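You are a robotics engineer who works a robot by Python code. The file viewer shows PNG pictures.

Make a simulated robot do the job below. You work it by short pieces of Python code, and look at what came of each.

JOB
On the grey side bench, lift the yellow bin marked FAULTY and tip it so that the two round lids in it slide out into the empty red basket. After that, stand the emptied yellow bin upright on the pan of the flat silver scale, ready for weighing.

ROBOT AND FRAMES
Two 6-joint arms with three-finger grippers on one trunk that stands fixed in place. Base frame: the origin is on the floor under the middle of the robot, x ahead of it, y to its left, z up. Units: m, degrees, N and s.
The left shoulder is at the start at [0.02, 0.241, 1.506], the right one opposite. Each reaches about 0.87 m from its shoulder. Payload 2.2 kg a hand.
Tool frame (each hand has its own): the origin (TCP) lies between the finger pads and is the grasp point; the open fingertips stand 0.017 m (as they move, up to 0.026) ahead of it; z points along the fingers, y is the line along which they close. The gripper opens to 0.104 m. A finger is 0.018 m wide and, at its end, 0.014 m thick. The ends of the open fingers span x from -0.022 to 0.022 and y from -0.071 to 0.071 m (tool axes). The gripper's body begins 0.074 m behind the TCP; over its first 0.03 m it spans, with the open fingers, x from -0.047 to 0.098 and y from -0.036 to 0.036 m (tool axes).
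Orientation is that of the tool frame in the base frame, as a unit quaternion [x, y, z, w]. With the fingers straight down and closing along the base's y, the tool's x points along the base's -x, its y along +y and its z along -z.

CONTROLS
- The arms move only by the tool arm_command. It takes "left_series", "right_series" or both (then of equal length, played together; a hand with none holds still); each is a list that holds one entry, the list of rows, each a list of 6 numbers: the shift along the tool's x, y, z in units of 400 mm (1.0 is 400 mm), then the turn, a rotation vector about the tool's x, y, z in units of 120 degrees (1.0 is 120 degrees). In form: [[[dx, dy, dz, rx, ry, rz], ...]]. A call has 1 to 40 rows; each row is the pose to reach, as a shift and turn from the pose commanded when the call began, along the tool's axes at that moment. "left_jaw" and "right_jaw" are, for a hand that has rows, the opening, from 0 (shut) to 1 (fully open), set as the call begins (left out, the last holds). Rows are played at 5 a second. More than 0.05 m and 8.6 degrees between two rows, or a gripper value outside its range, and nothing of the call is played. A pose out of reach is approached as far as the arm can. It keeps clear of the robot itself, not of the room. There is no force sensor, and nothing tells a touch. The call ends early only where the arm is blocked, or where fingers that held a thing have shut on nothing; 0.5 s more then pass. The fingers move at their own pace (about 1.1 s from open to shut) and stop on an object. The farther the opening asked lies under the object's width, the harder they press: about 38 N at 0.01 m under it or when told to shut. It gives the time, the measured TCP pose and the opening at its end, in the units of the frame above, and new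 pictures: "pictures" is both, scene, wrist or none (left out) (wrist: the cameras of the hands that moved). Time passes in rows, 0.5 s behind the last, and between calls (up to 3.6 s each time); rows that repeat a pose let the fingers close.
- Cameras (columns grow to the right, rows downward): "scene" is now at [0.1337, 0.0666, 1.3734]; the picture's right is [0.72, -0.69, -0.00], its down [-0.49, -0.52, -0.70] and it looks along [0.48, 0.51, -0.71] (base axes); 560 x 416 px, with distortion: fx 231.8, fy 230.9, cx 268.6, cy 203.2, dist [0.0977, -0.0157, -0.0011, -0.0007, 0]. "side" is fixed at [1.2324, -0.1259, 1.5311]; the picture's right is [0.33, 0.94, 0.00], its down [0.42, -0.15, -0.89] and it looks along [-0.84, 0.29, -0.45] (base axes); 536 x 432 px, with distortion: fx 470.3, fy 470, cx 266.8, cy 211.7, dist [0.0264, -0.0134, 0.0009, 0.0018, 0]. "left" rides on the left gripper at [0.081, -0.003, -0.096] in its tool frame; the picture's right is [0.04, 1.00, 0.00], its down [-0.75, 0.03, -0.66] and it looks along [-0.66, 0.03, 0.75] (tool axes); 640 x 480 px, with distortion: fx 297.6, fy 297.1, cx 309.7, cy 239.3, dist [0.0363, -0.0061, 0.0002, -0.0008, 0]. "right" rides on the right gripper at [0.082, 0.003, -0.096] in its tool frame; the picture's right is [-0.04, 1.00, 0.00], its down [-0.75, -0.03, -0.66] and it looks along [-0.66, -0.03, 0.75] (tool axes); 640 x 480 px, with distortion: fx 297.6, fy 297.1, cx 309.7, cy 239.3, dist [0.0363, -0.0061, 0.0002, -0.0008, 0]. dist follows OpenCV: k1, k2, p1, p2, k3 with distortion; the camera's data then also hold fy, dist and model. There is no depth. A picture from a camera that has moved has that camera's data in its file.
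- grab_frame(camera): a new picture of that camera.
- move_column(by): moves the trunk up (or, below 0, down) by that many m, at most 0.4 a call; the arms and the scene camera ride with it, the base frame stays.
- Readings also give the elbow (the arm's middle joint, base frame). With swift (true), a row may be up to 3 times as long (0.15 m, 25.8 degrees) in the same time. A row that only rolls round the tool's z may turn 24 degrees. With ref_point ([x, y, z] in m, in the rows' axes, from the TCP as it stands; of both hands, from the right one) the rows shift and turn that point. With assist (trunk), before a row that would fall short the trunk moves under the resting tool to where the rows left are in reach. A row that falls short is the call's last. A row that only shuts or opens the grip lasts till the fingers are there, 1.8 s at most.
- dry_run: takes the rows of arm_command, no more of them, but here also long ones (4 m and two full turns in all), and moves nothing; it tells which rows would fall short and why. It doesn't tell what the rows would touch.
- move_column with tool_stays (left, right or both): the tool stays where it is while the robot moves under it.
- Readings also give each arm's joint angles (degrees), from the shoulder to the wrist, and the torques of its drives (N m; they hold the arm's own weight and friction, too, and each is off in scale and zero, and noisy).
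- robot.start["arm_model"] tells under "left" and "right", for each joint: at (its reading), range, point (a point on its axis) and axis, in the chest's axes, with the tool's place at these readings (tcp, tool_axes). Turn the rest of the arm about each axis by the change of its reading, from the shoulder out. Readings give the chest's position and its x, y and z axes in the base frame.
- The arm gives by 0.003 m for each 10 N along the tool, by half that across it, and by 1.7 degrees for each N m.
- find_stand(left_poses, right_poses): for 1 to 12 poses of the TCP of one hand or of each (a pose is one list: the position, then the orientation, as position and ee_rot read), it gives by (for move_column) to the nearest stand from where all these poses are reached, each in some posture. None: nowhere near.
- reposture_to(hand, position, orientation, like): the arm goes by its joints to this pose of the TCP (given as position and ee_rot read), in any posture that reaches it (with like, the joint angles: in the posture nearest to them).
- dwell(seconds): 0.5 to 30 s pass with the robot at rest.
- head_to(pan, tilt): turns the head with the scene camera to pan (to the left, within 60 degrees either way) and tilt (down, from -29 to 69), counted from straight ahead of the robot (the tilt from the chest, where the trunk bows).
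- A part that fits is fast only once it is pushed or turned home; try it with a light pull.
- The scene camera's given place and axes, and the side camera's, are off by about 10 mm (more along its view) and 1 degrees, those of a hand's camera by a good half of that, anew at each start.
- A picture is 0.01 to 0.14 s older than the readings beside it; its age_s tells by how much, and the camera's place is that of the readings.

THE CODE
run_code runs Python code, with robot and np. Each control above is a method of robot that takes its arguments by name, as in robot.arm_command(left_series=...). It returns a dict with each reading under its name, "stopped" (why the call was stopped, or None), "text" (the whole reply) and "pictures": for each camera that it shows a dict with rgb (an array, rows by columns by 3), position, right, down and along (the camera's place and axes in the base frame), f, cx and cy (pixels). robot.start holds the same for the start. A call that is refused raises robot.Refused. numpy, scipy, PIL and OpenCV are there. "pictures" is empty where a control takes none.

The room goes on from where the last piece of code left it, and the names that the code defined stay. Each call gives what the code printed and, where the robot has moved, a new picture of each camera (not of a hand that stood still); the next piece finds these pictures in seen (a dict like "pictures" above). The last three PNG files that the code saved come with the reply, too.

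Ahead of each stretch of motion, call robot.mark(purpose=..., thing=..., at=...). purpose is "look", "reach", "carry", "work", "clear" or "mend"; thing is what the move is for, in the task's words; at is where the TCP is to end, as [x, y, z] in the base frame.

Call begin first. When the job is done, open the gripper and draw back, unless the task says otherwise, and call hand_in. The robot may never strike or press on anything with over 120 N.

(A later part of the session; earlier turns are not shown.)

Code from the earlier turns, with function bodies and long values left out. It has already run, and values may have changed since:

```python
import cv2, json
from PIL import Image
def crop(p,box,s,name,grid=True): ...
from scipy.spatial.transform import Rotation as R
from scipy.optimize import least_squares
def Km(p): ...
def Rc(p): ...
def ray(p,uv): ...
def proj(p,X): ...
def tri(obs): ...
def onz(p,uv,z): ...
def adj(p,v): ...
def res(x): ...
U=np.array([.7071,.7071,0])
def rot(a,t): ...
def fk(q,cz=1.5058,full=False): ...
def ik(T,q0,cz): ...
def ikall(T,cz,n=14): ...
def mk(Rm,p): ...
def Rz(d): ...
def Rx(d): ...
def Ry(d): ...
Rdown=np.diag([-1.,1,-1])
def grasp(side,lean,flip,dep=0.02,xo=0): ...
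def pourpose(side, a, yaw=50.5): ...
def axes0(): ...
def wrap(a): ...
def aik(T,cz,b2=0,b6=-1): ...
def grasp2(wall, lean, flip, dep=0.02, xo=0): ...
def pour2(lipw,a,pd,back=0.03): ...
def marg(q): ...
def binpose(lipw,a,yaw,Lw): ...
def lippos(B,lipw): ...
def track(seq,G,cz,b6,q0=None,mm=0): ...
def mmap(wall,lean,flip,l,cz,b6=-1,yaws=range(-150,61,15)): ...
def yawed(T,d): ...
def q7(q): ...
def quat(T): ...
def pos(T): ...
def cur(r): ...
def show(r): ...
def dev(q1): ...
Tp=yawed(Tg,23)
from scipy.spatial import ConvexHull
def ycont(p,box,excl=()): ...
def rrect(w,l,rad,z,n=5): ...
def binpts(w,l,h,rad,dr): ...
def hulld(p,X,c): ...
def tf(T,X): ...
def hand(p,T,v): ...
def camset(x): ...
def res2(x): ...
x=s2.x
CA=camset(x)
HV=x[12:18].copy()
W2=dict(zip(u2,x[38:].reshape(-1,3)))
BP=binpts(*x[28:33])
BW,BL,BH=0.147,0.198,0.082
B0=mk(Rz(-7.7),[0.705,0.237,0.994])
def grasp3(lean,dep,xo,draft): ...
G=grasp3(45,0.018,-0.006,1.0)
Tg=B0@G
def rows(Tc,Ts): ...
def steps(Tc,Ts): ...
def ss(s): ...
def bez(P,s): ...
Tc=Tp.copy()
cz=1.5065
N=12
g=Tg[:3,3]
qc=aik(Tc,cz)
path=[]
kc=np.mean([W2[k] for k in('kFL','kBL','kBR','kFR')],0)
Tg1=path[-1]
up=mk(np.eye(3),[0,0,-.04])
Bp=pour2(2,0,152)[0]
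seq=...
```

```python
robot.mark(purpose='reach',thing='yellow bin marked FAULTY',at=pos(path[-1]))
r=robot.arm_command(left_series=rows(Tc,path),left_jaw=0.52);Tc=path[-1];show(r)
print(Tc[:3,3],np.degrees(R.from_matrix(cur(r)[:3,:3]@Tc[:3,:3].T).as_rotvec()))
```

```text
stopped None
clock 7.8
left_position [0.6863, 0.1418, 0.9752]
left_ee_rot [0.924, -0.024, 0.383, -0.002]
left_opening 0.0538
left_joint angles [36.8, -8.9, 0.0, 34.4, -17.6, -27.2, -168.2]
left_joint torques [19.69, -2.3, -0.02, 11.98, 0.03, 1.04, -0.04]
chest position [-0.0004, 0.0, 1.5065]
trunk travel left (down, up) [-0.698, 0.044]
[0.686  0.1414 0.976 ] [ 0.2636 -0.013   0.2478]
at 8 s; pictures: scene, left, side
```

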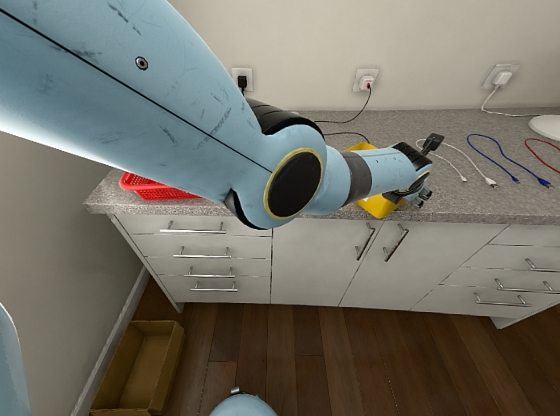

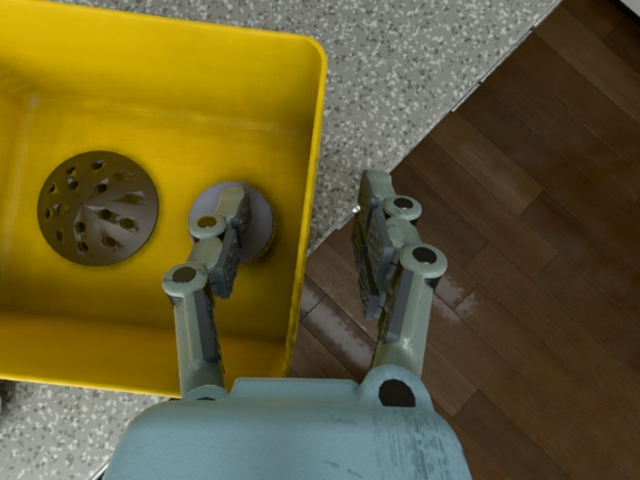

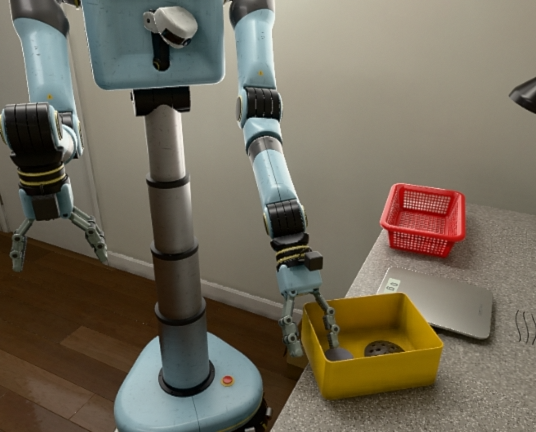

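```python
P2=dict(seen);r2=r
def overlay(p,Xs,name,box=None,s=2):
    im=cv2.resize(np.ascontiguousarray(p['rgb']),None,fx=s,fy=s,interpolation=cv2.INTER_CUBIC)
    for X in Xs:
        uv=((proj(p,X)+.5)*s).round().astype(np.int32);cv2.polylines(im,[uv],True,(0,255,255),1)
    if box:im=im[box[1]*s:box[3]*s,box[0]*s:box[2]*s]
    Image.fromarray(im).save(name)
def sidecam(p):q=dict(CA['side']);q['rgb']=p['rgb'];return q
hc=hand(P2['left'],cur(r),HV)
overlay(hc,[tf(B0,BP[:20]),tf(B0,BP[20:])],'a.png')
crop(P2['side'],(265,255,385,405),7,'b.png')
print(hc['position'],P2['left']['position'])
```

```text
[0.6744 0.1377 1.1092] [0.6745 0.1427 1.1002]
at 8 s; pictures: a.png, b.png
```

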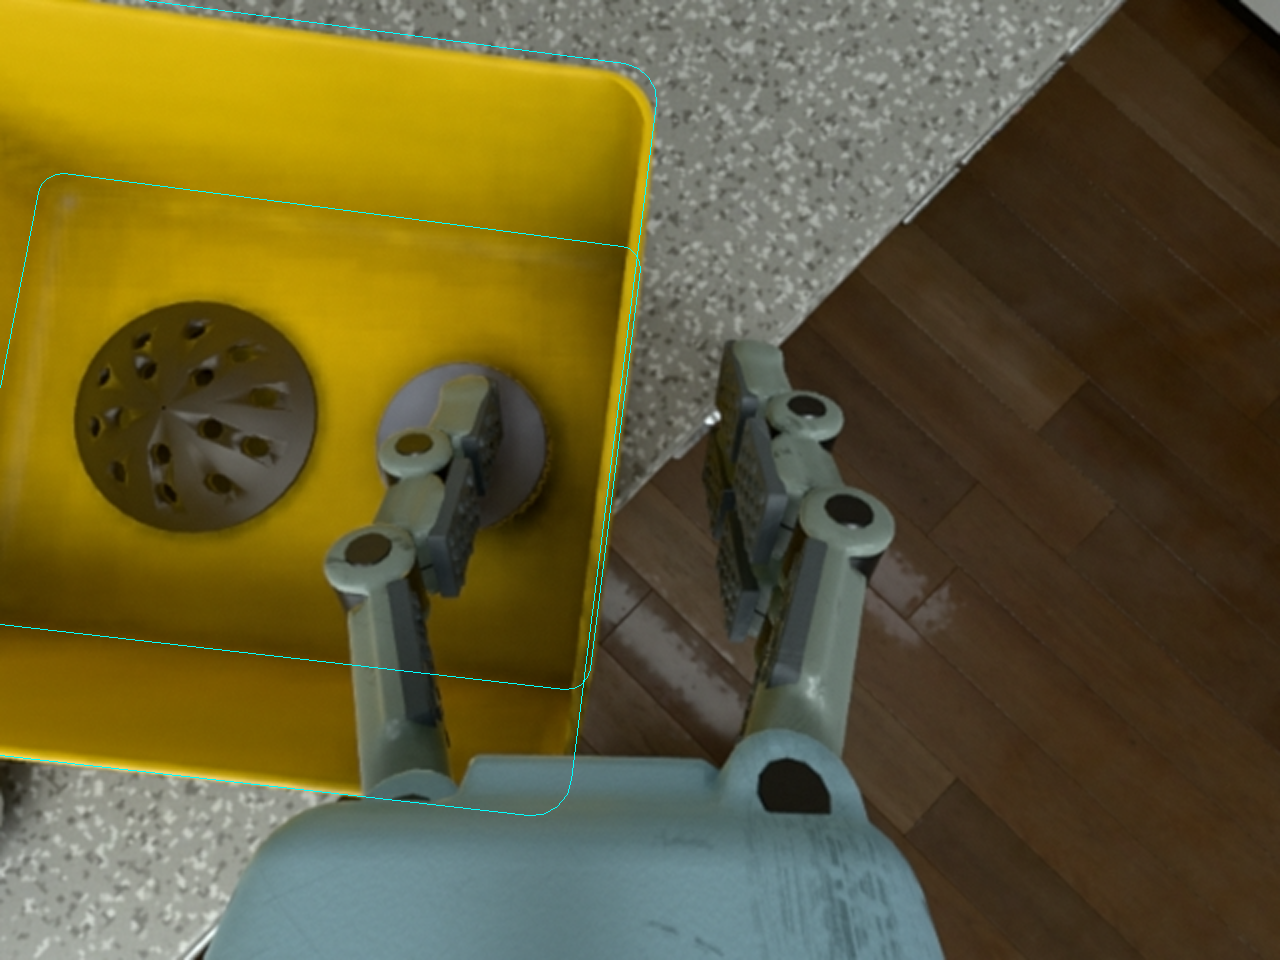

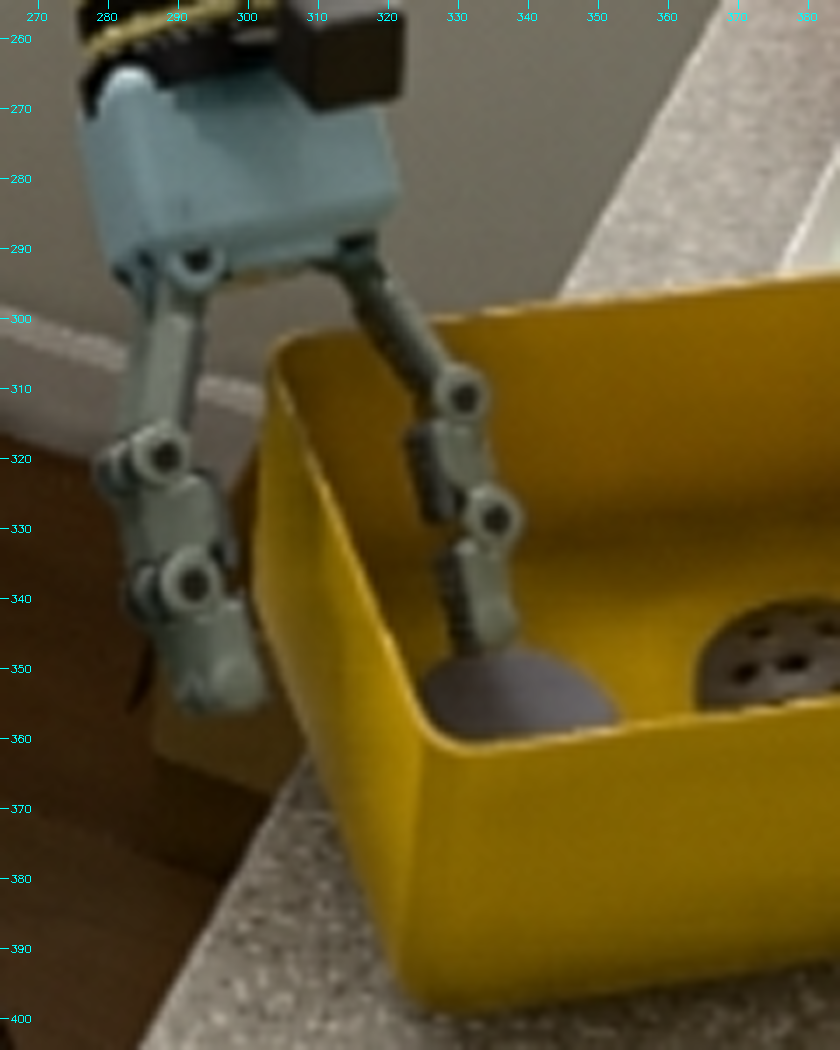

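```python
robot.mark(purpose='reach',thing='yellow bin marked FAULTY',at=pos(Tc))
r=robot.arm_command(left_series=[[[0,0,0,0,0,0]]],left_jaw=0.0,pictures='wrist');show(r);r3=r;P3=dict(r['pictures']);P3.update(robot.grab_frame(camera='side')['pictures'])
Image.fromarray(P3['left']['rgb']).save('a.png')
if r['left_opening']<0.008:
    robot.mark(purpose='carry',thing='yellow bin marked FAULTY',at=[float(v) for v in Tc[:3,3]+[0,0,.04]])
    r=robot.move_column(by=0.04);show(r)
```

```text
stopped None
clock 8.7
left_position [0.6858, 0.1418, 0.9747]
left_ee_rot [0.924, -0.024, 0.382, -0.002]
left_opening 0.0041
left_joint angles [36.8, -8.9, 0.0, 34.5, -17.7, -27.2, -168.1]
left_joint torques [19.27, -2.81, 0.27, 11.33, -0.17, 1.04, 0.04]
chest position [-0.0004, 0.0, 1.5065]
trunk travel left (down, up) [-0.698, 0.044]
stopped None
clock 9.8
left_position [0.6859, 0.1408, 1.0149]
left_ee_rot [0.924, -0.023, 0.381, 0.001]
left_opening 0.0041
left_joint angles [36.9, -8.8, 0.0, 34.4, -16.8, -27.5, -168.6]
left_joint torques [20.72, -2.38, 0.28, 13.03, -0.24, 1.46, -0.16]
chest position [0.002, -0.0005, 1.5452]
trunk travel left (down, up) [-0.738, 0.004]
at 10 s; pictures: scene, right, left, side, a.png
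```

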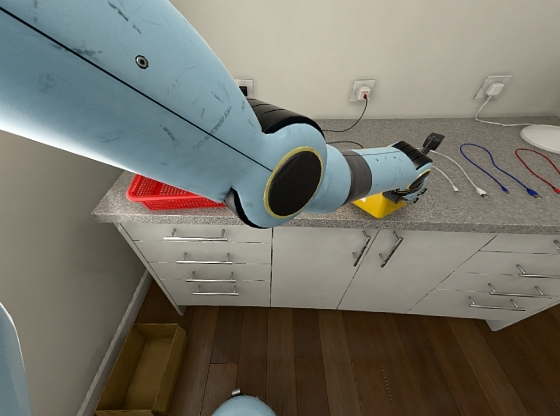

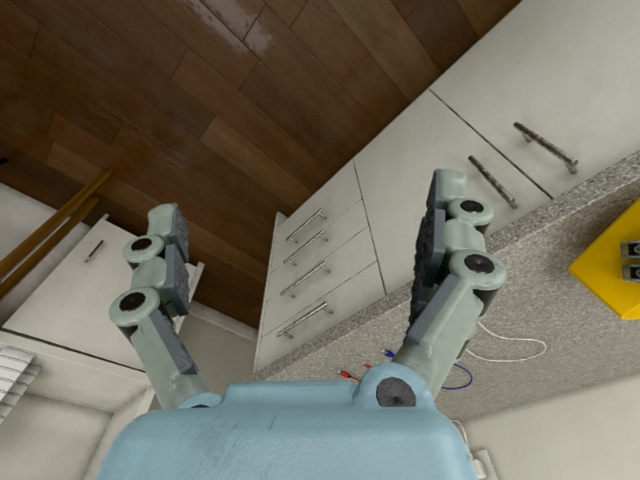

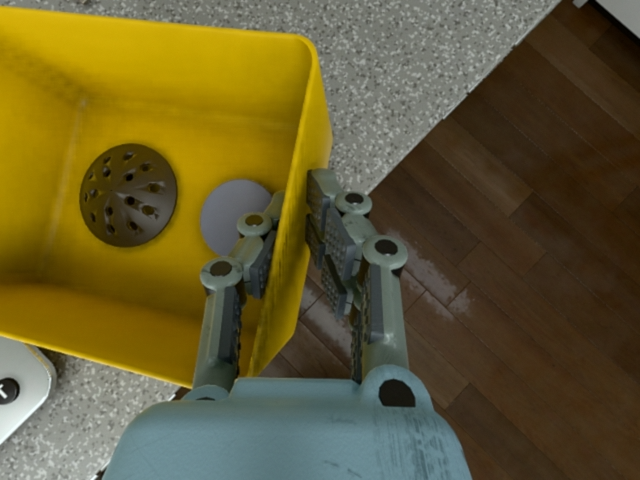

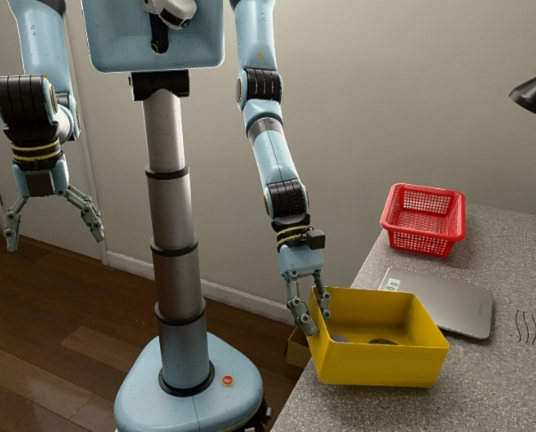

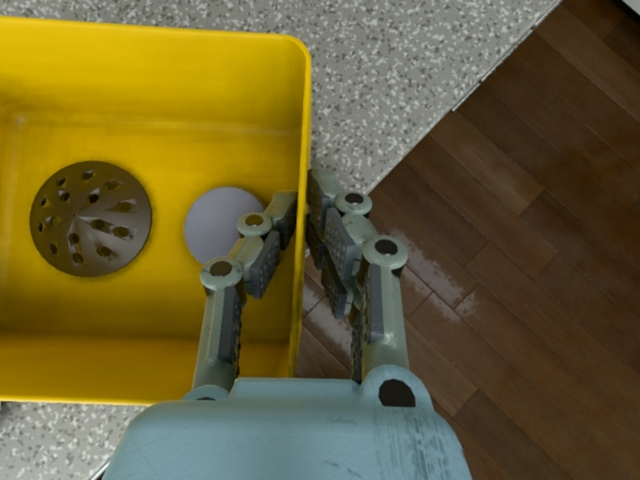

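```python
P4=dict(seen);r4=r
crop(P4['left'],(180,130,430,410),4,'a.png')
crop(P4['side'],(265,235,465,405),5,'b.png')
crop(P4['right'],(545,185,640,335),6,'c.png')
```

```text
at 10 s; pictures: a.png, b.png, c.png
```

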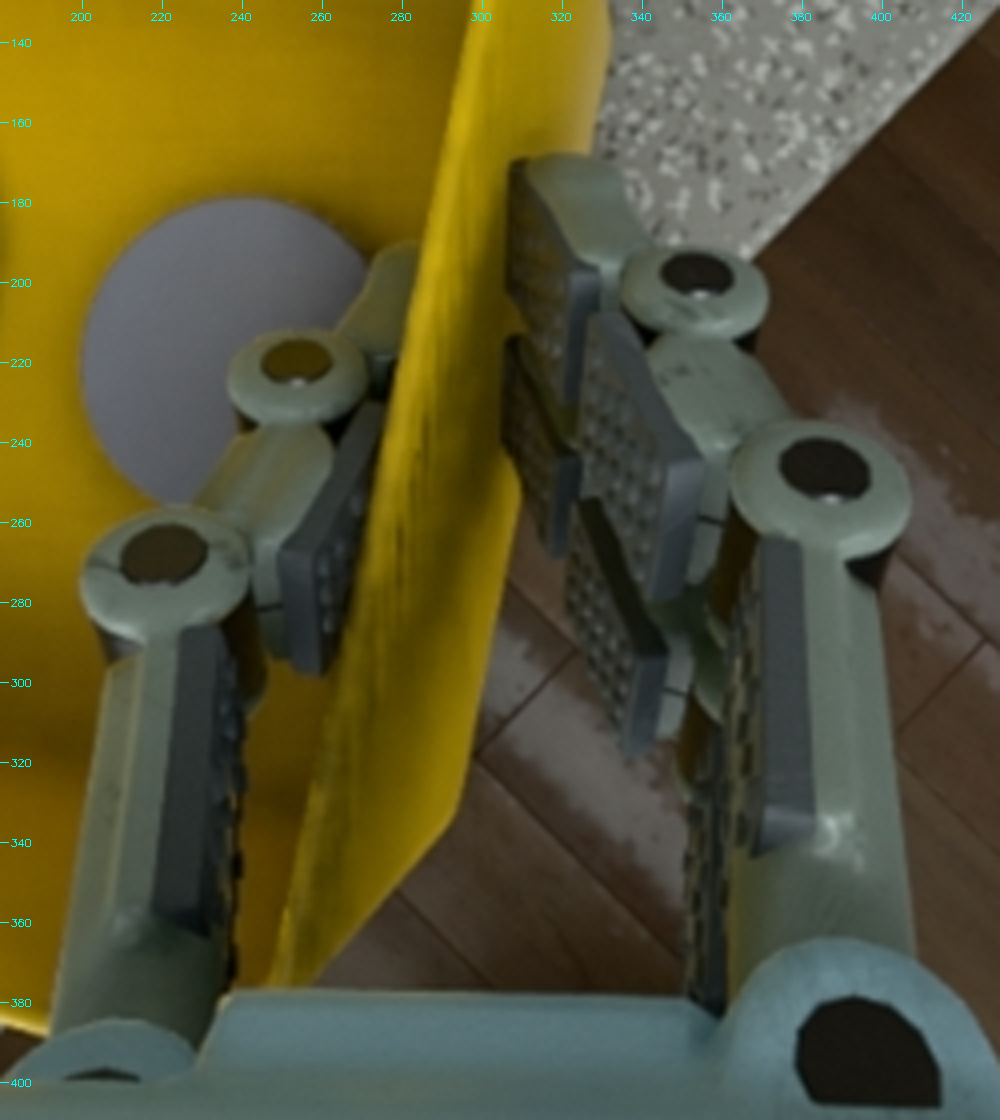

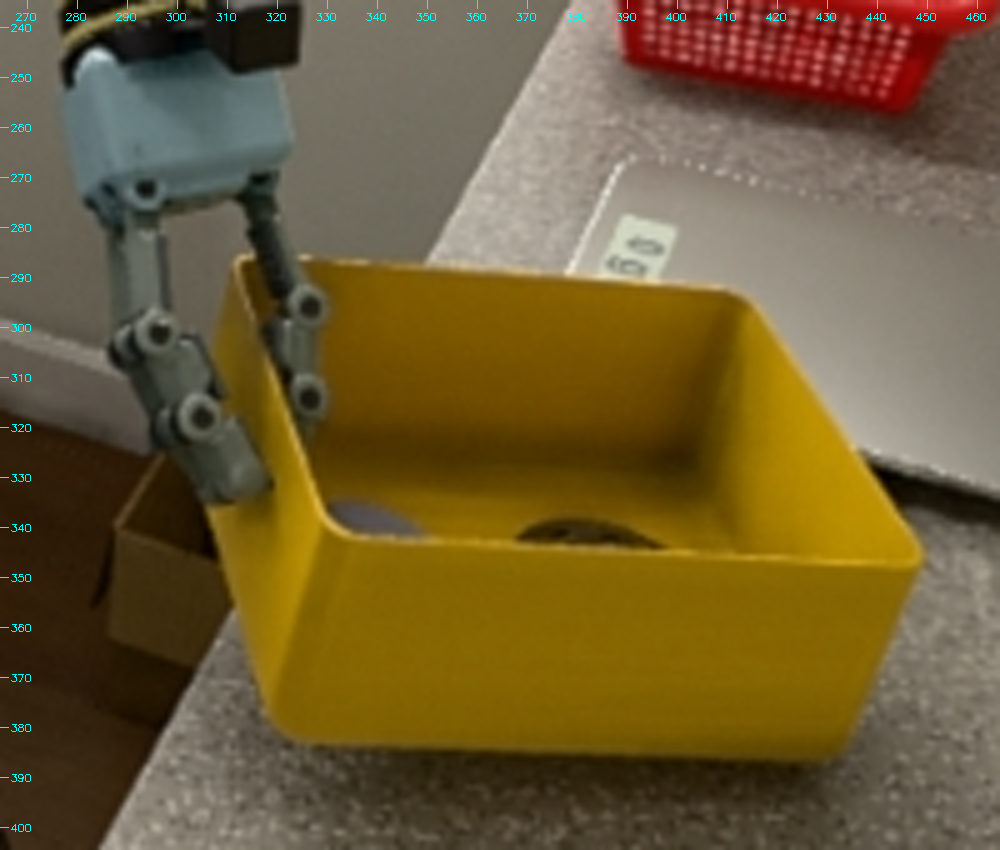

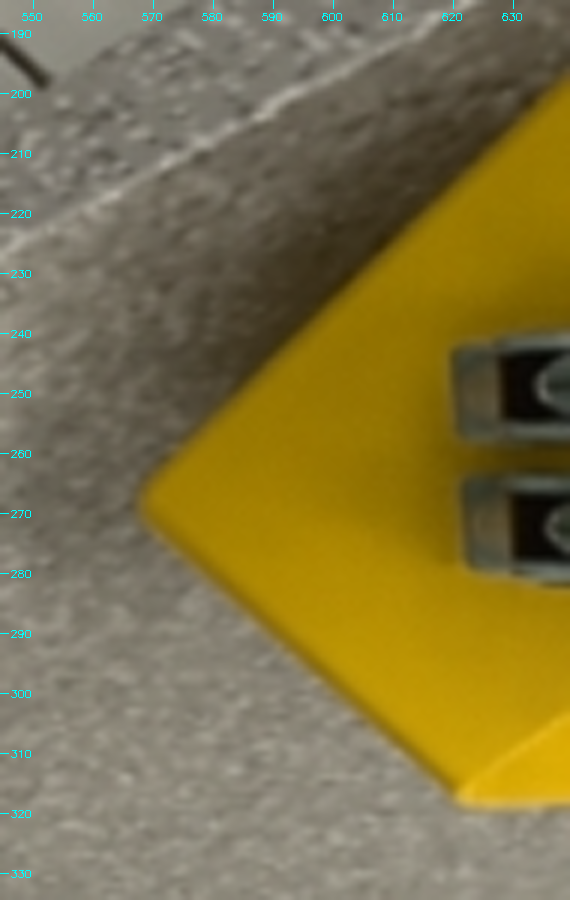

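```python
def inhull(c,tol=1.2):
    H=ConvexHull(c);return c[(c@H.equations[:,:2].T+H.equations[:,2]).max(1)>-tol]
def ypts(p,box,excl=(),n=120,thr=0.52):
    x0,y0,x1,y1=box;s=3
    im=cv2.resize(np.ascontiguousarray(p['rgb'][y0:y1,x0:x1]),None,fx=s,fy=s,interpolation=cv2.INTER_CUBIC).astype(float)
    sat=(im[...,0]-im[...,2])/(im[...,0]+10);m=((sat>thr)&(im[...,1]>0.62*im[...,0])&(im[...,0]>75)).astype(np.uint8)
    m=cv2.morphologyEx(m,cv2.MORPH_OPEN,np.ones((5,5),np.uint8))
    c=max(cv2.findContours(m,cv2.RETR_EXTERNAL,cv2.CHAIN_APPROX_NONE)[0],key=cv2.contourArea)[:,0]
    c=inhull((c+.5)/s-.5+[x0,y0],2.0);h,w=p['rgb'].shape[:2]
    c=c[(c[:,0]>2)&(c[:,1]>2)&(c[:,0]<w-3)&(c[:,1]<h-3)]
    for e in excl:c=c[~((c[:,0]>e[0])&(c[:,0]<e[2])&(c[:,1]>e[1])&(c[:,1]<e[3]))]
    return c[::max(1,len(c)//n)]
BP=binpts(0.146,0.197,0.079,0.007,0.001)
def fitbin(obs,Bi):
    def T(v):return mk(R.from_rotvec(v[3:]).as_matrix()@Bi[:3,:3],Bi[:3,3]+v[:3])
    s=least_squares(lambda v:np.concatenate([hulld(p,tf(T(v),BP),c)/w for p,c,w in obs]),np.zeros(6),loss='soft_l1',x_scale=0.01)
    print('fit rms',np.sqrt(np.mean(s.fun**2)).round(2));return T(s.x)
def desc(B,T):
    print('bin',B[:3,3],'zyx',R.from_matrix(B[:3,:3]).as_euler('ZYX',degrees=True).round(1),'bottom z',tf(B,BP[[22,27,32,37]])[:,2])
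    Gm=np.linalg.inv(B)@T;print('  pinch in bin',tf(Gm,[0,0,.022]),'tool turn from nominal (tool axes)',np.degrees(R.from_matrix(Gn[:3,:3].T@Gm[:3,:3]).as_rotvec()).round(1))
Gn=grasp3(45,0.018,-0.006,0)
h3=hand(P3['left'],cur(r3),HV);h4=hand(P4['left'],cur(r4),HV);rc4=adj(P4['right'],x[18:24])
B3=fitbin([(h3,ypts(h3,(0,0,400,470),[(140,375,420,480)]),2.),(CA['side'],ypts(P3['side'],(290,275,460,410),[(290,318,309,366)]),1.)],B0);desc(B3,cur(r3))
B4=fitbin([(h4,ypts(h4,(0,0,400,470),[(185,372,420,480)]),2.),(CA['side'],ypts(P4['side'],(300,275,460,400),[(290,300,314,365)]),1.),(rc4,ypts(rc4,(555,185,640,335)),1.5)],B0@mk(Rx(-10),[0,0,.02]));desc(B4,cur(r4))
overlay(h4,[tf(B4,BP[:20]),tf(B4,BP[20:])],'a.png');overlay(sidecam(P4['side']),[tf(B4,BP[:20]),tf(B4,BP[20:])],'b.png',(265,235,465,405),5)
T4i=np.linalg.inv(cur(r4))
for uv,xx in(((353.5,197.5),.0214),((385.5,246.5),.0214),((253.5,219.5),.0084),((220,268),.0084)):
    o,d=ray(h4,uv);o=tf(T4i,o);d=T4i[:3,:3]@d;print(o+d*(xx-o[0])/d[0])
for uv,xx in(((307,170),.021),((346.5,245),.021),((261,266),.008),((276,230),.008)):
    o,d=ray(h4,uv);o=tf(T4i,o);d=T4i[:3,:3]@d;print('pad',o+d*(xx-o[0])/d[0])
```

```text
fit rms 1.0
bin [0.697  0.2395 0.9924] zyx [-3.9 -0.4 -0.4] bottom z [0.9133 0.9122 0.9134 0.9145]
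  pinch in bin [ 0.0108 -0.0973 -0.0339] tool turn from nominal (tool axes) [ 2.2 -0.6  0.1]
fit rms 1.14
bin [0.7148 0.2422 1.0161] zyx [-12.1  -1.1  -8.6] bottom z [0.9251 0.9224 0.9509 0.9536]
  pinch in bin [ 0.0079 -0.0987 -0.0321] tool turn from nominal (tool axes) [13.6 -0.7 -0.1]
[0.0214 0.0206 0.0019]
[ 0.0214  0.0284 -0.0274]
[ 0.0084 -0.0215  0.0017]
[ 0.0084 -0.0291 -0.0275]
pad [0.021  0.0012 0.0244]
pad [ 0.021   0.0153 -0.0269]
pad [ 0.008  -0.0147 -0.0256]
pad [ 0.008  -0.0111 -0.0045]
at 10 s; pictures: a.png, b.png
```

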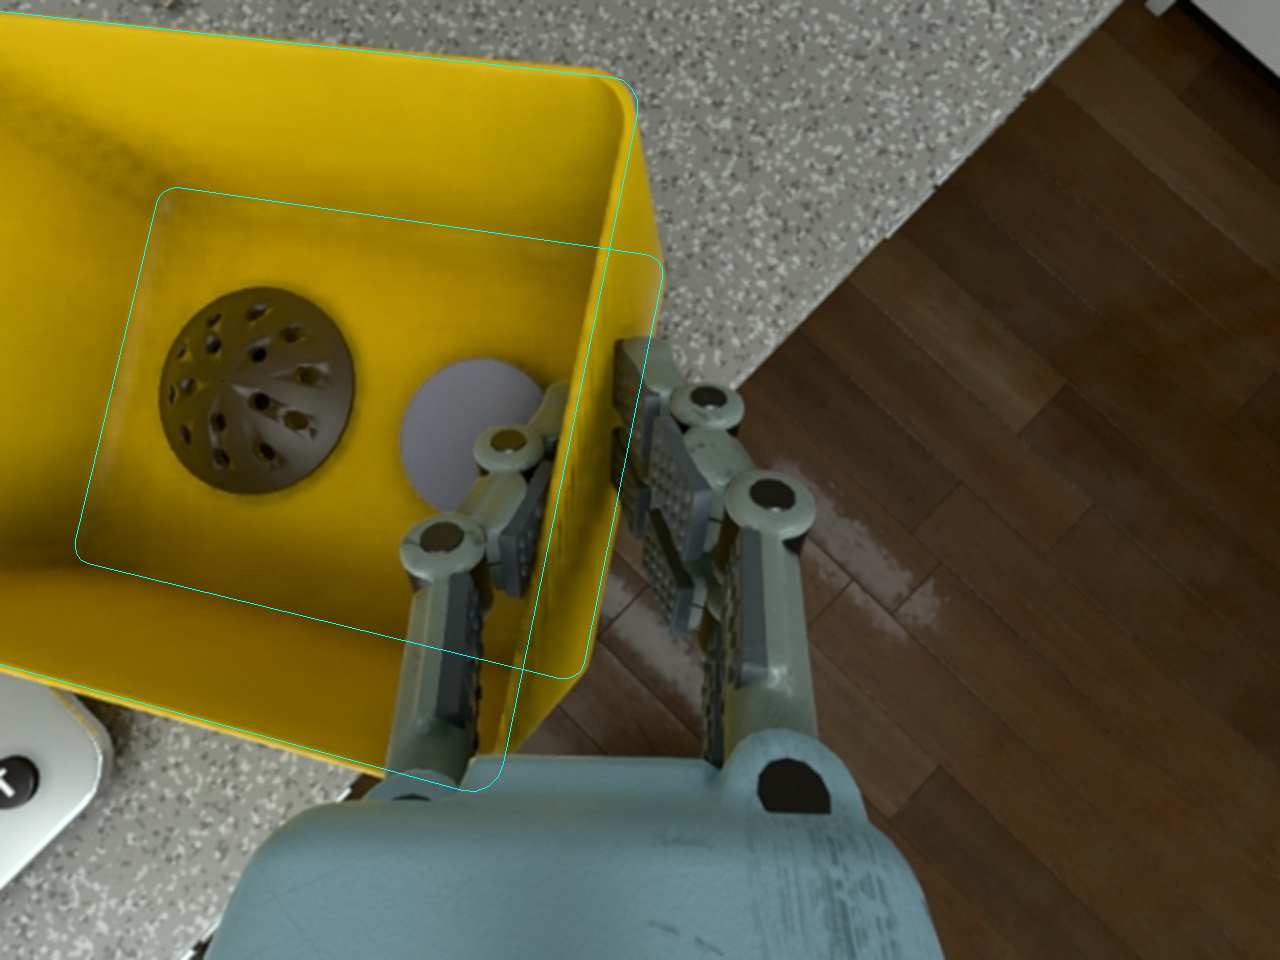

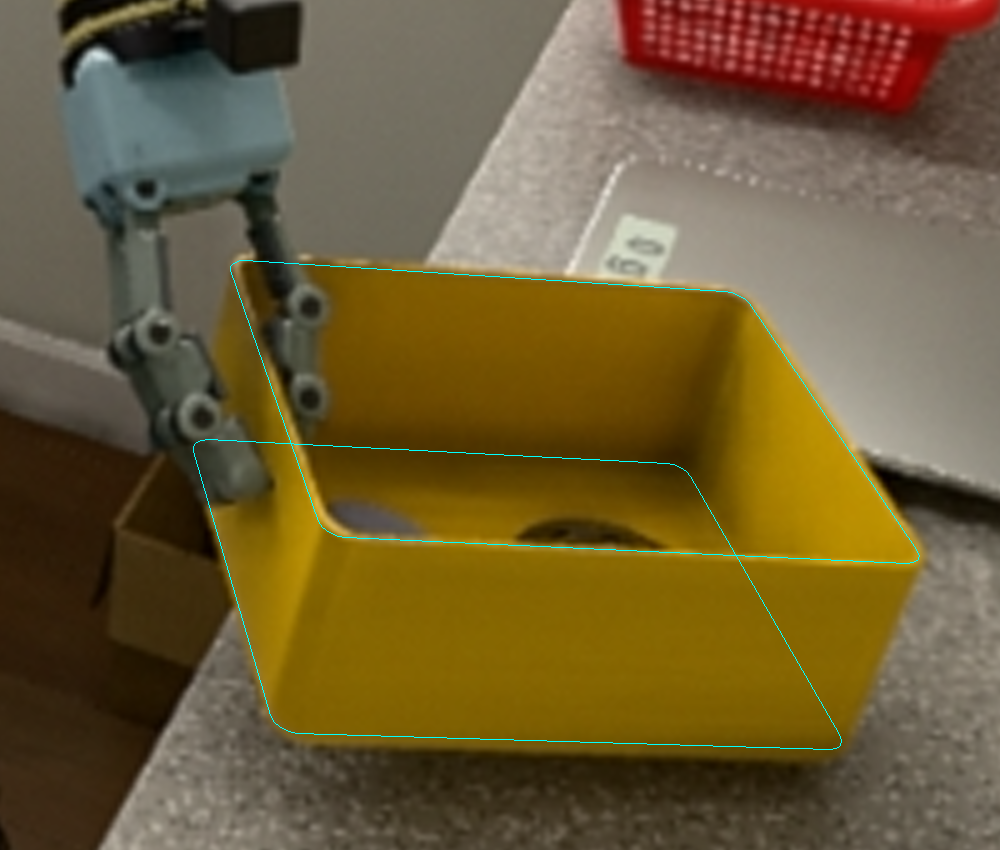

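```python
BW,BL,BH=0.146,0.197,0.083
BP=binpts(BW,BL,BH,0.007,0.001)
cz=1.5455
Gp=np.linalg.inv(B4)@cur(r4)
def Gh(h,base=None,h0=13.6):
    base=Gp if base is None else base
    return base@mk(np.eye(3),[0,0,.023])@mk(Rx(h-h0),[0,0,0])@mk(np.eye(3),[0,0,-.023])
KY=140.8;KT=mk(Rz(KY),[kc[0],kc[1],0]);KI=np.linalg.inv(KT)
def boxp(xr,yr,zr,n=4):return np.array([[a,b,c] for a in np.linspace(*xr,n) for b in np.linspace(*yr,n) for c in np.linspace(*zr,n)])
HP=np.r_[boxp((-.047,.035),(-.04,.04),(-.135,-.074)),boxp((.06,.11),(-.025,.025),(-.125,-.074)),[[.043*np.cos(t),.043*np.sin(t),z] for t in np.arange(0,6.28,.4) for z in(-.14,-.16,-.18)]]
def dbask(X):
    k=tf(KI,X);d=np.c_[np.abs(k[:,0])-.14,np.abs(k[:,1])-.097,k[:,2]-.992];return np.linalg.norm(np.maximum(d,0),axis=1)+np.minimum(d.max(1),0)
def dbench(X):
    d=np.c_[.571-X@U,X[:,2]-.912];return np.linalg.norm(np.maximum(d,0),axis=1)+np.minimum(d.max(1),0)
def dlamp(X):return np.linalg.norm(X-[.385,.86,1.28],axis=1)-.10
BD=np.r_[BP,boxp((-BW/2,BW/2),(-BL/2,BL/2),(-BH,0),6)]
def clear(T,q,cz):
    _,ps=fk(q,cz,True);H=tf(T,HP);fa=np.array([ps[4]+(ps[2]-ps[4])*s for s in np.linspace(0,1,6)]);rr=np.array([.06,.045,.045,.045,.05,.06])
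    return min(dbask(H).min(),(dbask(fa)-rr).min()),min(dbench(H).min(),(dbench(fa)-rr).min()),dlamp(H).min()
def pourB(a,pd,back=0.02,lat=0.012,h0=1.018):
    Lw=tf(KT,[-back,-lat,h0+BH*max(np.cos(np.radians(a)),0)]);return binpose(2,a,pd-90,Lw)
for pd in(145,152,160):
    print('pd',pd)
    for a,h in((0,13.6),(30,13.6),(55,13.6),(72,13.6),(78,0),(84,-14),(100,-14),(115,-14),(125,-14),(135,-14)):
        B=pourB(a,pd);T=B@Gh(h);q=aik(T,cz)
        if q is None:print(a,h,None);continue
        Bs_=T@np.linalg.inv(Gh(13.6))
        print(a,h,np.round(q),np.round(clear(T,q,cz),3),'bin',dbask(tf(B,BD)).min().round(3),dlamp(tf(B,BD)).min().round(3),'| stuck: tilt',np.degrees(np.arccos(Bs_[2,2])).round(),dbask(tf(Bs_,BD)).min().round(3),'exit',tf(KI@Bs_,[-.035,BL/2,0])[:2].round(3))
```

```text
pd 145
0 13.6 [  21.   12.   72.  -33.  -79. -120.] [0.136 0.184 0.289] bin 0.026 0.166 | stuck: tilt 0.0 0.026 exit [-0.023  0.023]
30 13.6 [   9.   29.  101.   -2.  -78. -104.] [0.2   0.276 0.216] bin 0.026 0.174 | stuck: tilt 30.0 0.026 exit [-0.023  0.023]
55 13.6 [-16.  63. 113.  14. -51. -58.] [0.227 0.307 0.151] bin 0.026 0.174 | stuck: tilt 55.0 0.026 exit [-0.023  0.023]
72 13.6 None
78 0 None
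84 -14 [ -36.   57.   91. -110.  -46.   75.] [0.134 0.213 0.11 ] bin 0.026 0.119 | stuck: tilt 103.0 0.012 exit [-0.086 -0.05 ]
100 -14 [ -33.   50.   80. -122.  -60.   96.] [0.091 0.169 0.121] bin 0.026 0.088 | stuck: tilt 119.0 0.024 exit [-0.086 -0.05 ]
115 -14 [ -28.   44.   68. -127.  -73.  113.] [0.053 0.129 0.148] bin 0.026 0.075 | stuck: tilt 134.0 0.043 exit [-0.082 -0.05 ]
125 -14 [ -22.   40.   57. -129.  -81.  125.] [0.028 0.1   0.173] bin 0.026 0.074 | stuck: tilt 144.0 0.055 exit [-0.076 -0.049]
135 -14 [ -14.   36.   43. -129.  -89.  138.] [0.008 0.071 0.201] bin 0.026 0.068 | stuck: tilt 154.0 0.066 exit [-0.068 -0.049]
pd 152
0 13.6 [  28.   12.   61.  -34.  -79. -114.] [0.14  0.184 0.274] bin 0.026 0.162 | stuck: tilt 0.0 0.026 exit [-0.027  0.022]
30 13.6 [  13.   28.   95.   -6.  -80. -100.] [0.202 0.276 0.205] bin 0.026 0.17 | stuck: tilt 30.0 0.026 exit [-0.027  0.022]
55 13.6 [-10.  56. 111.  11. -58. -61.] [0.227 0.307 0.148] bin 0.026 0.163 | stuck: tilt 55.0 0.026 exit [-0.027  0.022]
72 13.6 None
78 0 [-46.  77. 107. -59. -47.  40.] [0.198 0.278 0.118] bin 0.026 0.122 | stuck: tilt 88.0 0.02 exit [-0.052 -0.017]
84 -14 [ -34.   54.   94. -101.  -45.   63.] [0.138 0.215 0.121] bin 0.026 0.111 | stuck: tilt 103.0 0.012 exit [-0.081 -0.058]
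100 -14 [ -33.   48.   84. -114.  -59.   85.] [0.097 0.173 0.138] bin 0.026 0.088 | stuck: tilt 119.0 0.024 exit [-0.081 -0.058]
115 -14 [ -29.   43.   73. -120.  -72.  103.] [0.063 0.135 0.167] bin 0.026 0.081 | stuck: tilt 134.0 0.043 exit [-0.077 -0.057]
125 -14 [ -24.   39.   64. -123.  -80.  115.] [0.04  0.108 0.192] bin 0.026 0.078 | stuck: tilt 144.0 0.055 exit [-0.071 -0.056]
135 -14 [ -18.   35.   52. -124.  -88.  127.] [0.023 0.081 0.22 ] bin 0.026 0.075 | stuck: tilt 154.0 0.066 exit [-0.064 -0.054]
pd 160
0 13.6 [  37.   13.   46.  -35.  -78. -106.] [0.144 0.184 0.256] bin 0.026 0.159 | stuck: tilt 0.0 0.026 exit [-0.032  0.021]
30 13.6 [ 19.  26.  88. -10. -81. -96.] [0.204 0.276 0.192] bin 0.026 0.164 | stuck: tilt 30.0 0.026 exit [-0.032  0.021]
55 13.6 [ -4.  50. 108.   7. -65. -62.] [0.227 0.307 0.145] bin 0.026 0.151 | stuck: tilt 55.0 0.026 exit [-0.032  0.021]
72 13.6 [-35.  80. 114. -12. -50.   1.] [0.226 0.306 0.126] bin 0.026 0.122 | stuck: tilt 72.0 0.026 exit [-0.032  0.021]
78 0 [-38.  67. 109. -50. -47.  23.] [0.198 0.278 0.126] bin 0.026 0.112 | stuck: tilt 88.0 0.02 exit [-0.051 -0.021]
84 -14 [-31.  50.  96. -91. -46.  50.] [0.141 0.217 0.134] bin 0.026 0.104 | stuck: tilt 103.0 0.012 exit [-0.074 -0.066]
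100 -14 [ -32.   45.   88. -106.  -59.   74.] [0.105 0.177 0.157] bin 0.026 0.089 | stuck: tilt 119.0 0.024 exit [-0.074 -0.066]
115 -14 [ -29.   40.   78. -114.  -72.   92.] [0.074 0.142 0.189] bin 0.026 0.087 | stuck: tilt 134.0 0.043 exit [-0.07  -0.064]
125 -14 [ -25.   36.   69. -117.  -80.  104.] [0.056 0.117 0.214] bin 0.026 0.083 | stuck: tilt 144.0 0.055 exit [-0.064 -0.062]
135 -14 [ -20.   33.   58. -119.  -88.  116.] [0.032 0.092 0.239] bin 0.026 0.085 | stuck: tilt 154.0 0.066 exit [-0.057 -0.06 ]
at 10 s; pictures: none, as the robot has not moved
```

```python
from scipy.interpolate import PchipInterpolator
PZ=np.array([0,0,.023])
def handT(v):
    Rm=Rz(v[3])@Rx(-v[4])@Gh(v[5])[:3,:3];return mk(Rm,np.array(v[:3])-Rm@PZ)
def key(k,yaw,a,h):return np.r_[tf(KT,k),yaw,a,h]
def keyp(a,pd,**kw):return np.r_[tf(pourB(a,pd,**kw)@Gh(-14),PZ),pd-90,a,-14]
Tc=path[-1].copy();Tc[2,3]+=0.04
v0=least_squares(lambda v:np.r_[handT(v)[:3,3]-Tc[:3,3],R.from_matrix(handT(v)[:3,:3]@Tc[:3,:3].T).as_rotvec()],[.7,.14,1,-12,8,13]).x;print(v0)
KF=np.array([v0,[.700,.162,1.047,-6,5,13.6],[.635,.29,1.083,27,0,13.6],key([-.24,-.03,1.095],55,5,13.6),key([-.18,-.035,1.17],63,30,5),key([-.115,-.035,1.226],66,57,-7),key([-.06,-.035,1.226],66,80,-14),keyp(100,156,back=.015,lat=.015),keyp(115,156,back=.025,lat=.015,h0=1.014),keyp(130,156,back=.03,lat=.015,h0=1.014)])
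KTm=np.array([0,.6,1.6,2.7,3.5,4.4,5.4,6.3,7.0,7.7]);print(KF,tf(KI,KF[:,:3]))
SP=PchipInterpolator(KTm,KF)
pin=tf(Gp,PZ);com=np.array([0,0.01,-.058])-pin;hx=Gp[:3,0]
def settle(T,h,fr):
    for i in range(80):
        B=T@np.linalg.inv(Gh(h));gb=-B[2,:3];m=np.cross(com,gb)@hx/np.linalg.norm(np.cross(hx,com))
        if m>fr+.005 and h>-14:h=max(-14,h-.5)
        elif m<-fr-.005 and h<13.6:h=min(13.6,h+.5)
        else:break
    return h,T@np.linalg.inv(Gh(h))
def report(Ts,hs,every=1,frs=(0,.25,.5)):
    hs=list(hs)
    for i,T in enumerate(Ts):
        q=aik(T,cz);s=f"{i} {None if q is None else np.round(q).astype(int)} {'' if q is None else np.round(clear(T,q,cz),2)}"
        for j,fr in enumerate(frs):
            hs[j],B=settle(T,hs[j],fr);X=tf(B,BD);L=tf(KI@B,[0,BL/2,0])
            s+=' | h%3.0f t%3.0f gx%5.2f c%.3f L%5.2f %5.2f'%(hs[j],np.degrees(np.arccos(B[2,2])),-B[2,0],min(dbask(X).min(),X[:,2].min()-.928),L[0],L[1])
        if i%every==0 or i==len(Ts)-1:print(s)
report([handT(SP(t)) for t in np.arange(0,7.71,.275)],[13.6]*3)
```

```text
[ 0.7021  0.1409  0.9996 -3.696  -0.305   1.1795]
[[  0.7021   0.1409   0.9996  -3.696   -0.305    1.1795]
 [  0.7      0.162    1.047   -6.       5.      13.6   ]
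 [  0.635    0.29     1.083   27.       0.      13.6   ]
 [  0.5489   0.4798   1.095   55.       5.      13.6   ]
 [  0.5055   0.5216   1.17    63.      30.       5.    ]
 [  0.4551   0.5627   1.226   66.      57.      -7.    ]
 [  0.4125   0.5974   1.226   66.      80.     -14.    ]
 [  0.3667   0.619    1.2176  66.     100.     -14.    ]
 [  0.3274   0.6337   1.2063  66.     115.     -14.    ]
 [  0.2874   0.6501   1.1859  66.     130.     -14.    ]] [[-0.5729  0.1358  0.9996]
 [-0.558   0.1208  1.047 ]
 [-0.4267  0.0626  1.083 ]
 [-0.24   -0.03    1.095 ]
 [-0.18   -0.035   1.17  ]
 [-0.115  -0.035   1.226 ]
 [-0.06   -0.035   1.226 ]
 [-0.0109 -0.0228  1.2176]
 [ 0.0289 -0.0093  1.2063]
 [ 0.0702  0.0033  1.1859]]
0 [  37   -9   36  -16  -29 -170] [0.32 0.13 0.61] | h 14 t  9 gx-0.01 c-0.008 L-0.48 -0.04 | h 14 t  9 gx-0.01 c-0.008 L-0.48 -0.04 | h 14 t  9 gx-0.01 c-0.008 L-0.48 -0.04
1 [  34  -10   44  -22  -36 -165] [0.33 0.15 0.61] | h 14 t  6 gx-0.01 c0.024 L-0.46 -0.04 | h 14 t  6 gx-0.01 c0.024 L-0.46 -0.04 | h 14 t  6 gx-0.01 c0.024 L-0.46 -0.04
2 [  33  -11   50  -25  -41 -163] [0.34 0.17 0.61] | h 14 t  5 gx-0.00 c0.049 L-0.44 -0.04 | h 14 t  5 gx-0.00 c0.049 L-0.44 -0.04 | h 14 t  5 gx-0.00 c0.049 L-0.44 -0.04
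3 [  31  -10   56  -26  -45 -162] [0.33 0.19 0.59] | h 14 t  4 gx-0.00 c0.065 L-0.42 -0.04 | h 14 t  4 gx-0.00 c0.065 L-0.42 -0.04 | h 14 t  4 gx-0.00 c0.065 L-0.42 -0.04
4 [  28  -10   62  -35  -52 -153] [0.31 0.2  0.58] | h 14 t  2 gx-0.00 c0.082 L-0.36 -0.04 | h 14 t  2 gx-0.00 c0.082 L-0.36 -0.04 | h 14 t  2 gx-0.00 c0.082 L-0.36 -0.04
5 [  27  -10   65  -42  -60 -142] [0.29 0.2  0.55] | h 14 t  1 gx-0.00 c0.098 L-0.29 -0.02 | h 14 t  1 gx-0.00 c0.098 L-0.29 -0.02 | h 14 t  1 gx-0.00 c0.098 L-0.29 -0.02
6 [  26   -8   67  -44  -66 -136] [0.27 0.2  0.51] | h 14 t  0 gx-0.00 c0.078 L-0.23 -0.01 | h 14 t  0 gx-0.00 c0.078 L-0.23 -0.01 | h 14 t  0 gx-0.00 c0.078 L-0.23 -0.01
7 [  25   -4   70  -43  -71 -131] [0.24 0.2  0.46] | h 14 t  0 gx-0.00 c0.047 L-0.18 -0.01 | h 14 t  0 gx-0.00 c0.047 L-0.18 -0.01 | h 14 t  0 gx-0.00 c0.047 L-0.18 -0.01
8 [  24    2   73  -38  -75 -127] [0.2  0.21 0.39] | h 14 t  2 gx-0.00 c0.041 L-0.12 -0.01 | h 14 t  2 gx-0.00 c0.041 L-0.12 -0.01 | h 14 t  2 gx-0.00 c0.041 L-0.12 -0.01
9 [  23    8   75  -34  -79 -123] [0.18 0.21 0.33] | h 14 t  3 gx-0.00 c0.038 L-0.07 -0.01 | h 14 t  3 gx-0.00 c0.038 L-0.07 -0.01 | h 14 t  3 gx-0.00 c0.038 L-0.07 -0.01
10 [  21   12   78  -30  -81 -119] [0.17 0.22 0.29] | h 14 t  6 gx-0.00 c0.035 L-0.04 -0.01 | h 14 t  6 gx-0.00 c0.035 L-0.04 -0.01 | h 14 t  6 gx-0.00 c0.035 L-0.04 -0.01
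11 [  16   18   88  -20  -82 -114] [0.17 0.24 0.25] | h 14 t 14 gx-0.01 c0.029 L-0.02 -0.00 | h 14 t 14 gx-0.01 c0.029 L-0.02 -0.00 | h 14 t 14 gx-0.01 c0.029 L-0.02 -0.00
12 [   9   27  100   -8  -79 -103] [0.19 0.26 0.22] | h 14 t 27 gx-0.03 c0.022 L-0.01 -0.00 | h 14 t 27 gx-0.03 c0.022 L-0.01 -0.00 | h 14 t 27 gx-0.03 c0.022 L-0.01 -0.00
13 [ -1  39 108   1 -70 -88] [0.2  0.28 0.19] | h 14 t 39 gx-0.07 c0.016 L-0.00 -0.01 | h 14 t 39 gx-0.07 c0.016 L-0.00 -0.01 | h 14 t 39 gx-0.07 c0.016 L-0.00 -0.01
14 [-12  52 113   2 -58 -66] [0.21 0.29 0.16] | h 14 t 50 gx-0.12 c0.015 L-0.00 -0.02 | h 14 t 50 gx-0.12 c0.015 L-0.00 -0.02 | h 14 t 50 gx-0.12 c0.015 L-0.00 -0.02
15 [-26  66 115 -11 -47 -33] [0.21 0.29 0.15] | h 14 t 62 gx-0.17 c0.018 L-0.01 -0.04 | h 14 t 62 gx-0.17 c0.018 L-0.01 -0.04 | h 14 t 62 gx-0.17 c0.018 L-0.01 -0.04
16 [-38  75 114 -34 -46   1] [0.21 0.29 0.13] | h 12 t 70 gx-0.20 c0.020 L-0.01 -0.05 | h 14 t 72 gx-0.22 c0.018 L-0.02 -0.05 | h 14 t 72 gx-0.22 c0.018 L-0.02 -0.05
17 [-41  73 110 -52 -46  19] [0.2  0.28 0.13] | h  4 t 73 gx-0.15 c0.021 L-0.01 -0.04 | h 14 t 80 gx-0.27 c0.017 L-0.03 -0.06 | h 14 t 80 gx-0.27 c0.017 L-0.03 -0.06
18 [-40  67 105 -68 -45  33] [0.19 0.27 0.12] | h -4 t 76 gx-0.10 c0.024 L-0.00 -0.03 | h 11 t 86 gx-0.27 c0.020 L-0.03 -0.07 | h 14 t 88 gx-0.30 c0.020 L-0.03 -0.08
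19 [-39  61 101 -81 -46  45] [0.17 0.25 0.12] | h-10 t 79 gx-0.04 c0.028 L-0.00 -0.02 | h  5 t 89 gx-0.22 c0.023 L-0.03 -0.06 | h 14 t 95 gx-0.32 c0.019 L-0.04 -0.09
20 [-38  58  97 -91 -49  55] [0.15 0.23 0.12] | h-14 t 82 gx-0.00 c0.032 L 0.00 -0.01 | h -0 t 92 gx-0.16 c0.025 L-0.02 -0.05 | h 14 t102 gx-0.33 c0.019 L-0.05 -0.09
21 [-36  54  93 -98 -52  65] [0.13 0.21 0.13] | h-14 t 88 gx-0.00 c0.034 L-0.01 -0.01 | h -5 t 95 gx-0.11 c0.025 L-0.02 -0.04 | h 11 t106 gx-0.30 c0.019 L-0.05 -0.09
22 [ -35   51   89 -105  -56   73] [0.11 0.19 0.14] | h-14 t 95 gx-0.00 c0.030 L-0.01 -0.01 | h -9 t 98 gx-0.06 c0.025 L-0.02 -0.03 | h  7 t109 gx-0.24 c0.018 L-0.05 -0.08
23 [ -33   47   85 -110  -60   81] [0.1  0.17 0.15] | h-14 t101 gx-0.00 c0.026 L-0.02 -0.02 | h-13 t101 gx-0.01 c0.025 L-0.02 -0.02 | h  3 t112 gx-0.19 c0.019 L-0.04 -0.06
24 [ -31   44   81 -114  -64   88] [0.08 0.16 0.16] | h-14 t106 gx-0.00 c0.023 L-0.02 -0.02 | h-14 t106 gx-0.00 c0.023 L-0.02 -0.02 | h -1 t115 gx-0.14 c0.020 L-0.04 -0.05
25 [ -29   42   77 -117  -69   95] [0.07 0.14 0.17] | h-14 t112 gx 0.00 c0.022 L-0.02 -0.02 | h-14 t112 gx 0.00 c0.022 L-0.02 -0.02 | h -5 t118 gx-0.09 c0.021 L-0.04 -0.04
26 [ -26   39   72 -119  -74  101] [0.06 0.13 0.18] | h-14 t118 gx 0.00 c0.022 L-0.03 -0.02 | h-14 t118 gx 0.00 c0.022 L-0.03 -0.02 | h -9 t122 gx-0.05 c0.022 L-0.03 -0.03
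27 [ -24   37   66 -121  -79  108] [0.05 0.11 0.2 ] | h-14 t124 gx 0.00 c0.022 L-0.03 -0.02 | h-14 t124 gx 0.00 c0.022 L-0.03 -0.02 | h-13 t125 gx-0.01 c0.022 L-0.03 -0.02
28 [ -20   35   60 -122  -83  115] [0.04 0.09 0.22] | h-14 t130 gx-0.00 c0.022 L-0.03 -0.02 | h-14 t130 gx-0.00 c0.022 L-0.03 -0.02 | h-14 t130 gx-0.00 c0.022 L-0.03 -0.02
at 10 s; pictures: none, as the robot has not moved
```

```python
KF=np.array([v0,[.702,.166,1.047,-6,5,13.6],[.637,.305,1.083,27,0,13.6],key([-.25,-.025,1.098],56,5,13.6),key([-.195,-.03,1.176],65,30,4),key([-.135,-.028,1.23],68,56,-9),key([-.075,-.028,1.224],67,79,-14),keyp(100,156,back=.02,lat=.012),keyp(115,156,back=.028,lat=.012,h0=1.014),keyp(130,156,back=.03,lat=.012,h0=1.014)])
KTm=np.array([0,.6,1.7,2.8,3.6,4.5,5.4,6.3,7.0,7.7]);SP=PchipInterpolator(KTm,KF)
ts=np.r_[0.12,np.arange(.3,5.0,.2),5.07,5.2,5.25]
path2=[handT(SP(t)) for t in ts];print(len(path2),steps(Tc,path2))
report(path2,[13.6]*3,2)
print(robot.dry_run(left_series=rows(Tc,path2))['text'])
print(robot.dry_run(left_series=rows(Tc,path2[::2]+[handT(SP(t)) for t in np.arange(5.4,7.71,.2)]))['text'])
```

```text
28 (np.float64(0.037454125986727344), np.float64(9.864049656919446))
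0 [  35   -9   40  -18  -32 -168] [0.32 0.14 0.61] | h 14 t  8 gx-0.01 c0.006 L-0.47 -0.04 | h 14 t  8 gx-0.01 c0.006 L-0.47 -0.04 | h 14 t  8 gx-0.01 c0.006 L-0.47 -0.04
2 [  33  -10   49  -25  -40 -164] [0.33 0.17 0.6 ] | h 14 t  5 gx-0.00 c0.046 L-0.45 -0.04 | h 14 t  5 gx-0.00 c0.046 L-0.45 -0.04 | h 14 t  5 gx-0.00 c0.046 L-0.45 -0.04
4 [  31   -9   57  -26  -46 -162] [0.32 0.19 0.58] | h 14 t  4 gx-0.00 c0.068 L-0.41 -0.05 | h 14 t  4 gx-0.00 c0.068 L-0.41 -0.05 | h 14 t  4 gx-0.00 c0.068 L-0.41 -0.05
6 [  28   -9   64  -37  -55 -148] [0.29 0.19 0.56] | h 14 t  2 gx-0.00 c0.090 L-0.32 -0.04 | h 14 t  2 gx-0.00 c0.090 L-0.32 -0.04 | h 14 t  2 gx-0.00 c0.090 L-0.32 -0.04
8 [  27   -7   67  -43  -65 -137] [0.26 0.2  0.51] | h 14 t  0 gx-0.00 c0.077 L-0.24 -0.02 | h 14 t  0 gx-0.00 c0.077 L-0.24 -0.02 | h 14 t  0 gx-0.00 c0.077 L-0.24 -0.02
10 [  26   -1   70  -41  -72 -130] [0.22 0.21 0.43] | h 14 t  1 gx-0.00 c0.044 L-0.16 -0.01 | h 14 t  1 gx-0.00 c0.044 L-0.16 -0.01 | h 14 t  1 gx-0.00 c0.044 L-0.16 -0.01
12 [  24    5   73  -36  -78 -123] [0.19 0.21 0.35] | h 14 t  3 gx-0.00 c0.041 L-0.09 -0.01 | h 14 t  3 gx-0.00 c0.041 L-0.09 -0.01 | h 14 t  3 gx-0.00 c0.041 L-0.09 -0.01
14 [  22   11   78  -30  -82 -118] [0.18 0.23 0.3 ] | h 14 t  7 gx-0.00 c0.038 L-0.04  0.00 | h 14 t  7 gx-0.00 c0.038 L-0.04  0.00 | h 14 t  7 gx-0.00 c0.038 L-0.04  0.00
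16 [  13   21   95  -15  -82 -108] [0.19 0.26 0.24] | h 14 t 23 gx-0.02 c0.028 L-0.02  0.01 | h 14 t 23 gx-0.02 c0.028 L-0.02  0.01 | h 14 t 23 gx-0.02 c0.028 L-0.02  0.01
18 [  1  35 108  -2 -72 -88] [0.21 0.28 0.2 ] | h 14 t 41 gx-0.08 c0.019 L-0.02 -0.00 | h 14 t 41 gx-0.08 c0.019 L-0.02 -0.00 | h 14 t 41 gx-0.08 c0.019 L-0.02 -0.00
20 [-14  52 115  -5 -55 -57] [0.21 0.29 0.17] | h 14 t 57 gx-0.17 c0.020 L-0.03 -0.02 | h 14 t 57 gx-0.17 c0.020 L-0.03 -0.02 | h 14 t 57 gx-0.17 c0.020 L-0.03 -0.02
22 [-29  64 115 -30 -45 -16] [0.21 0.29 0.15] | h 11 t 70 gx-0.21 c0.023 L-0.03 -0.04 | h 14 t 72 gx-0.24 c0.022 L-0.04 -0.05 | h 14 t 72 gx-0.24 c0.022 L-0.04 -0.05
24 [-35  62 109 -58 -43  16] [0.19 0.27 0.14] | h -1 t 74 gx-0.13 c0.024 L-0.02 -0.02 | h 14 t 85 gx-0.30 c0.020 L-0.05 -0.07 | h 14 t 85 gx-0.30 c0.020 L-0.05 -0.07
26 [-36  58 104 -76 -44  35] [0.18 0.25 0.14] | h -8 t 78 gx-0.06 c0.026 L-0.02 -0.01 | h  6 t 88 gx-0.24 c0.021 L-0.04 -0.06 | h 14 t 93 gx-0.32 c0.019 L-0.05 -0.08
27 [-36  58 103 -79 -44  37] [0.17 0.25 0.14] | h -9 t 78 gx-0.05 c0.026 L-0.02 -0.01 | h  5 t 89 gx-0.23 c0.022 L-0.04 -0.05 | h 14 t 95 gx-0.33 c0.018 L-0.05 -0.08
every row is in reach
every row is in reach
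at 10 s; pictures: scene, side
```

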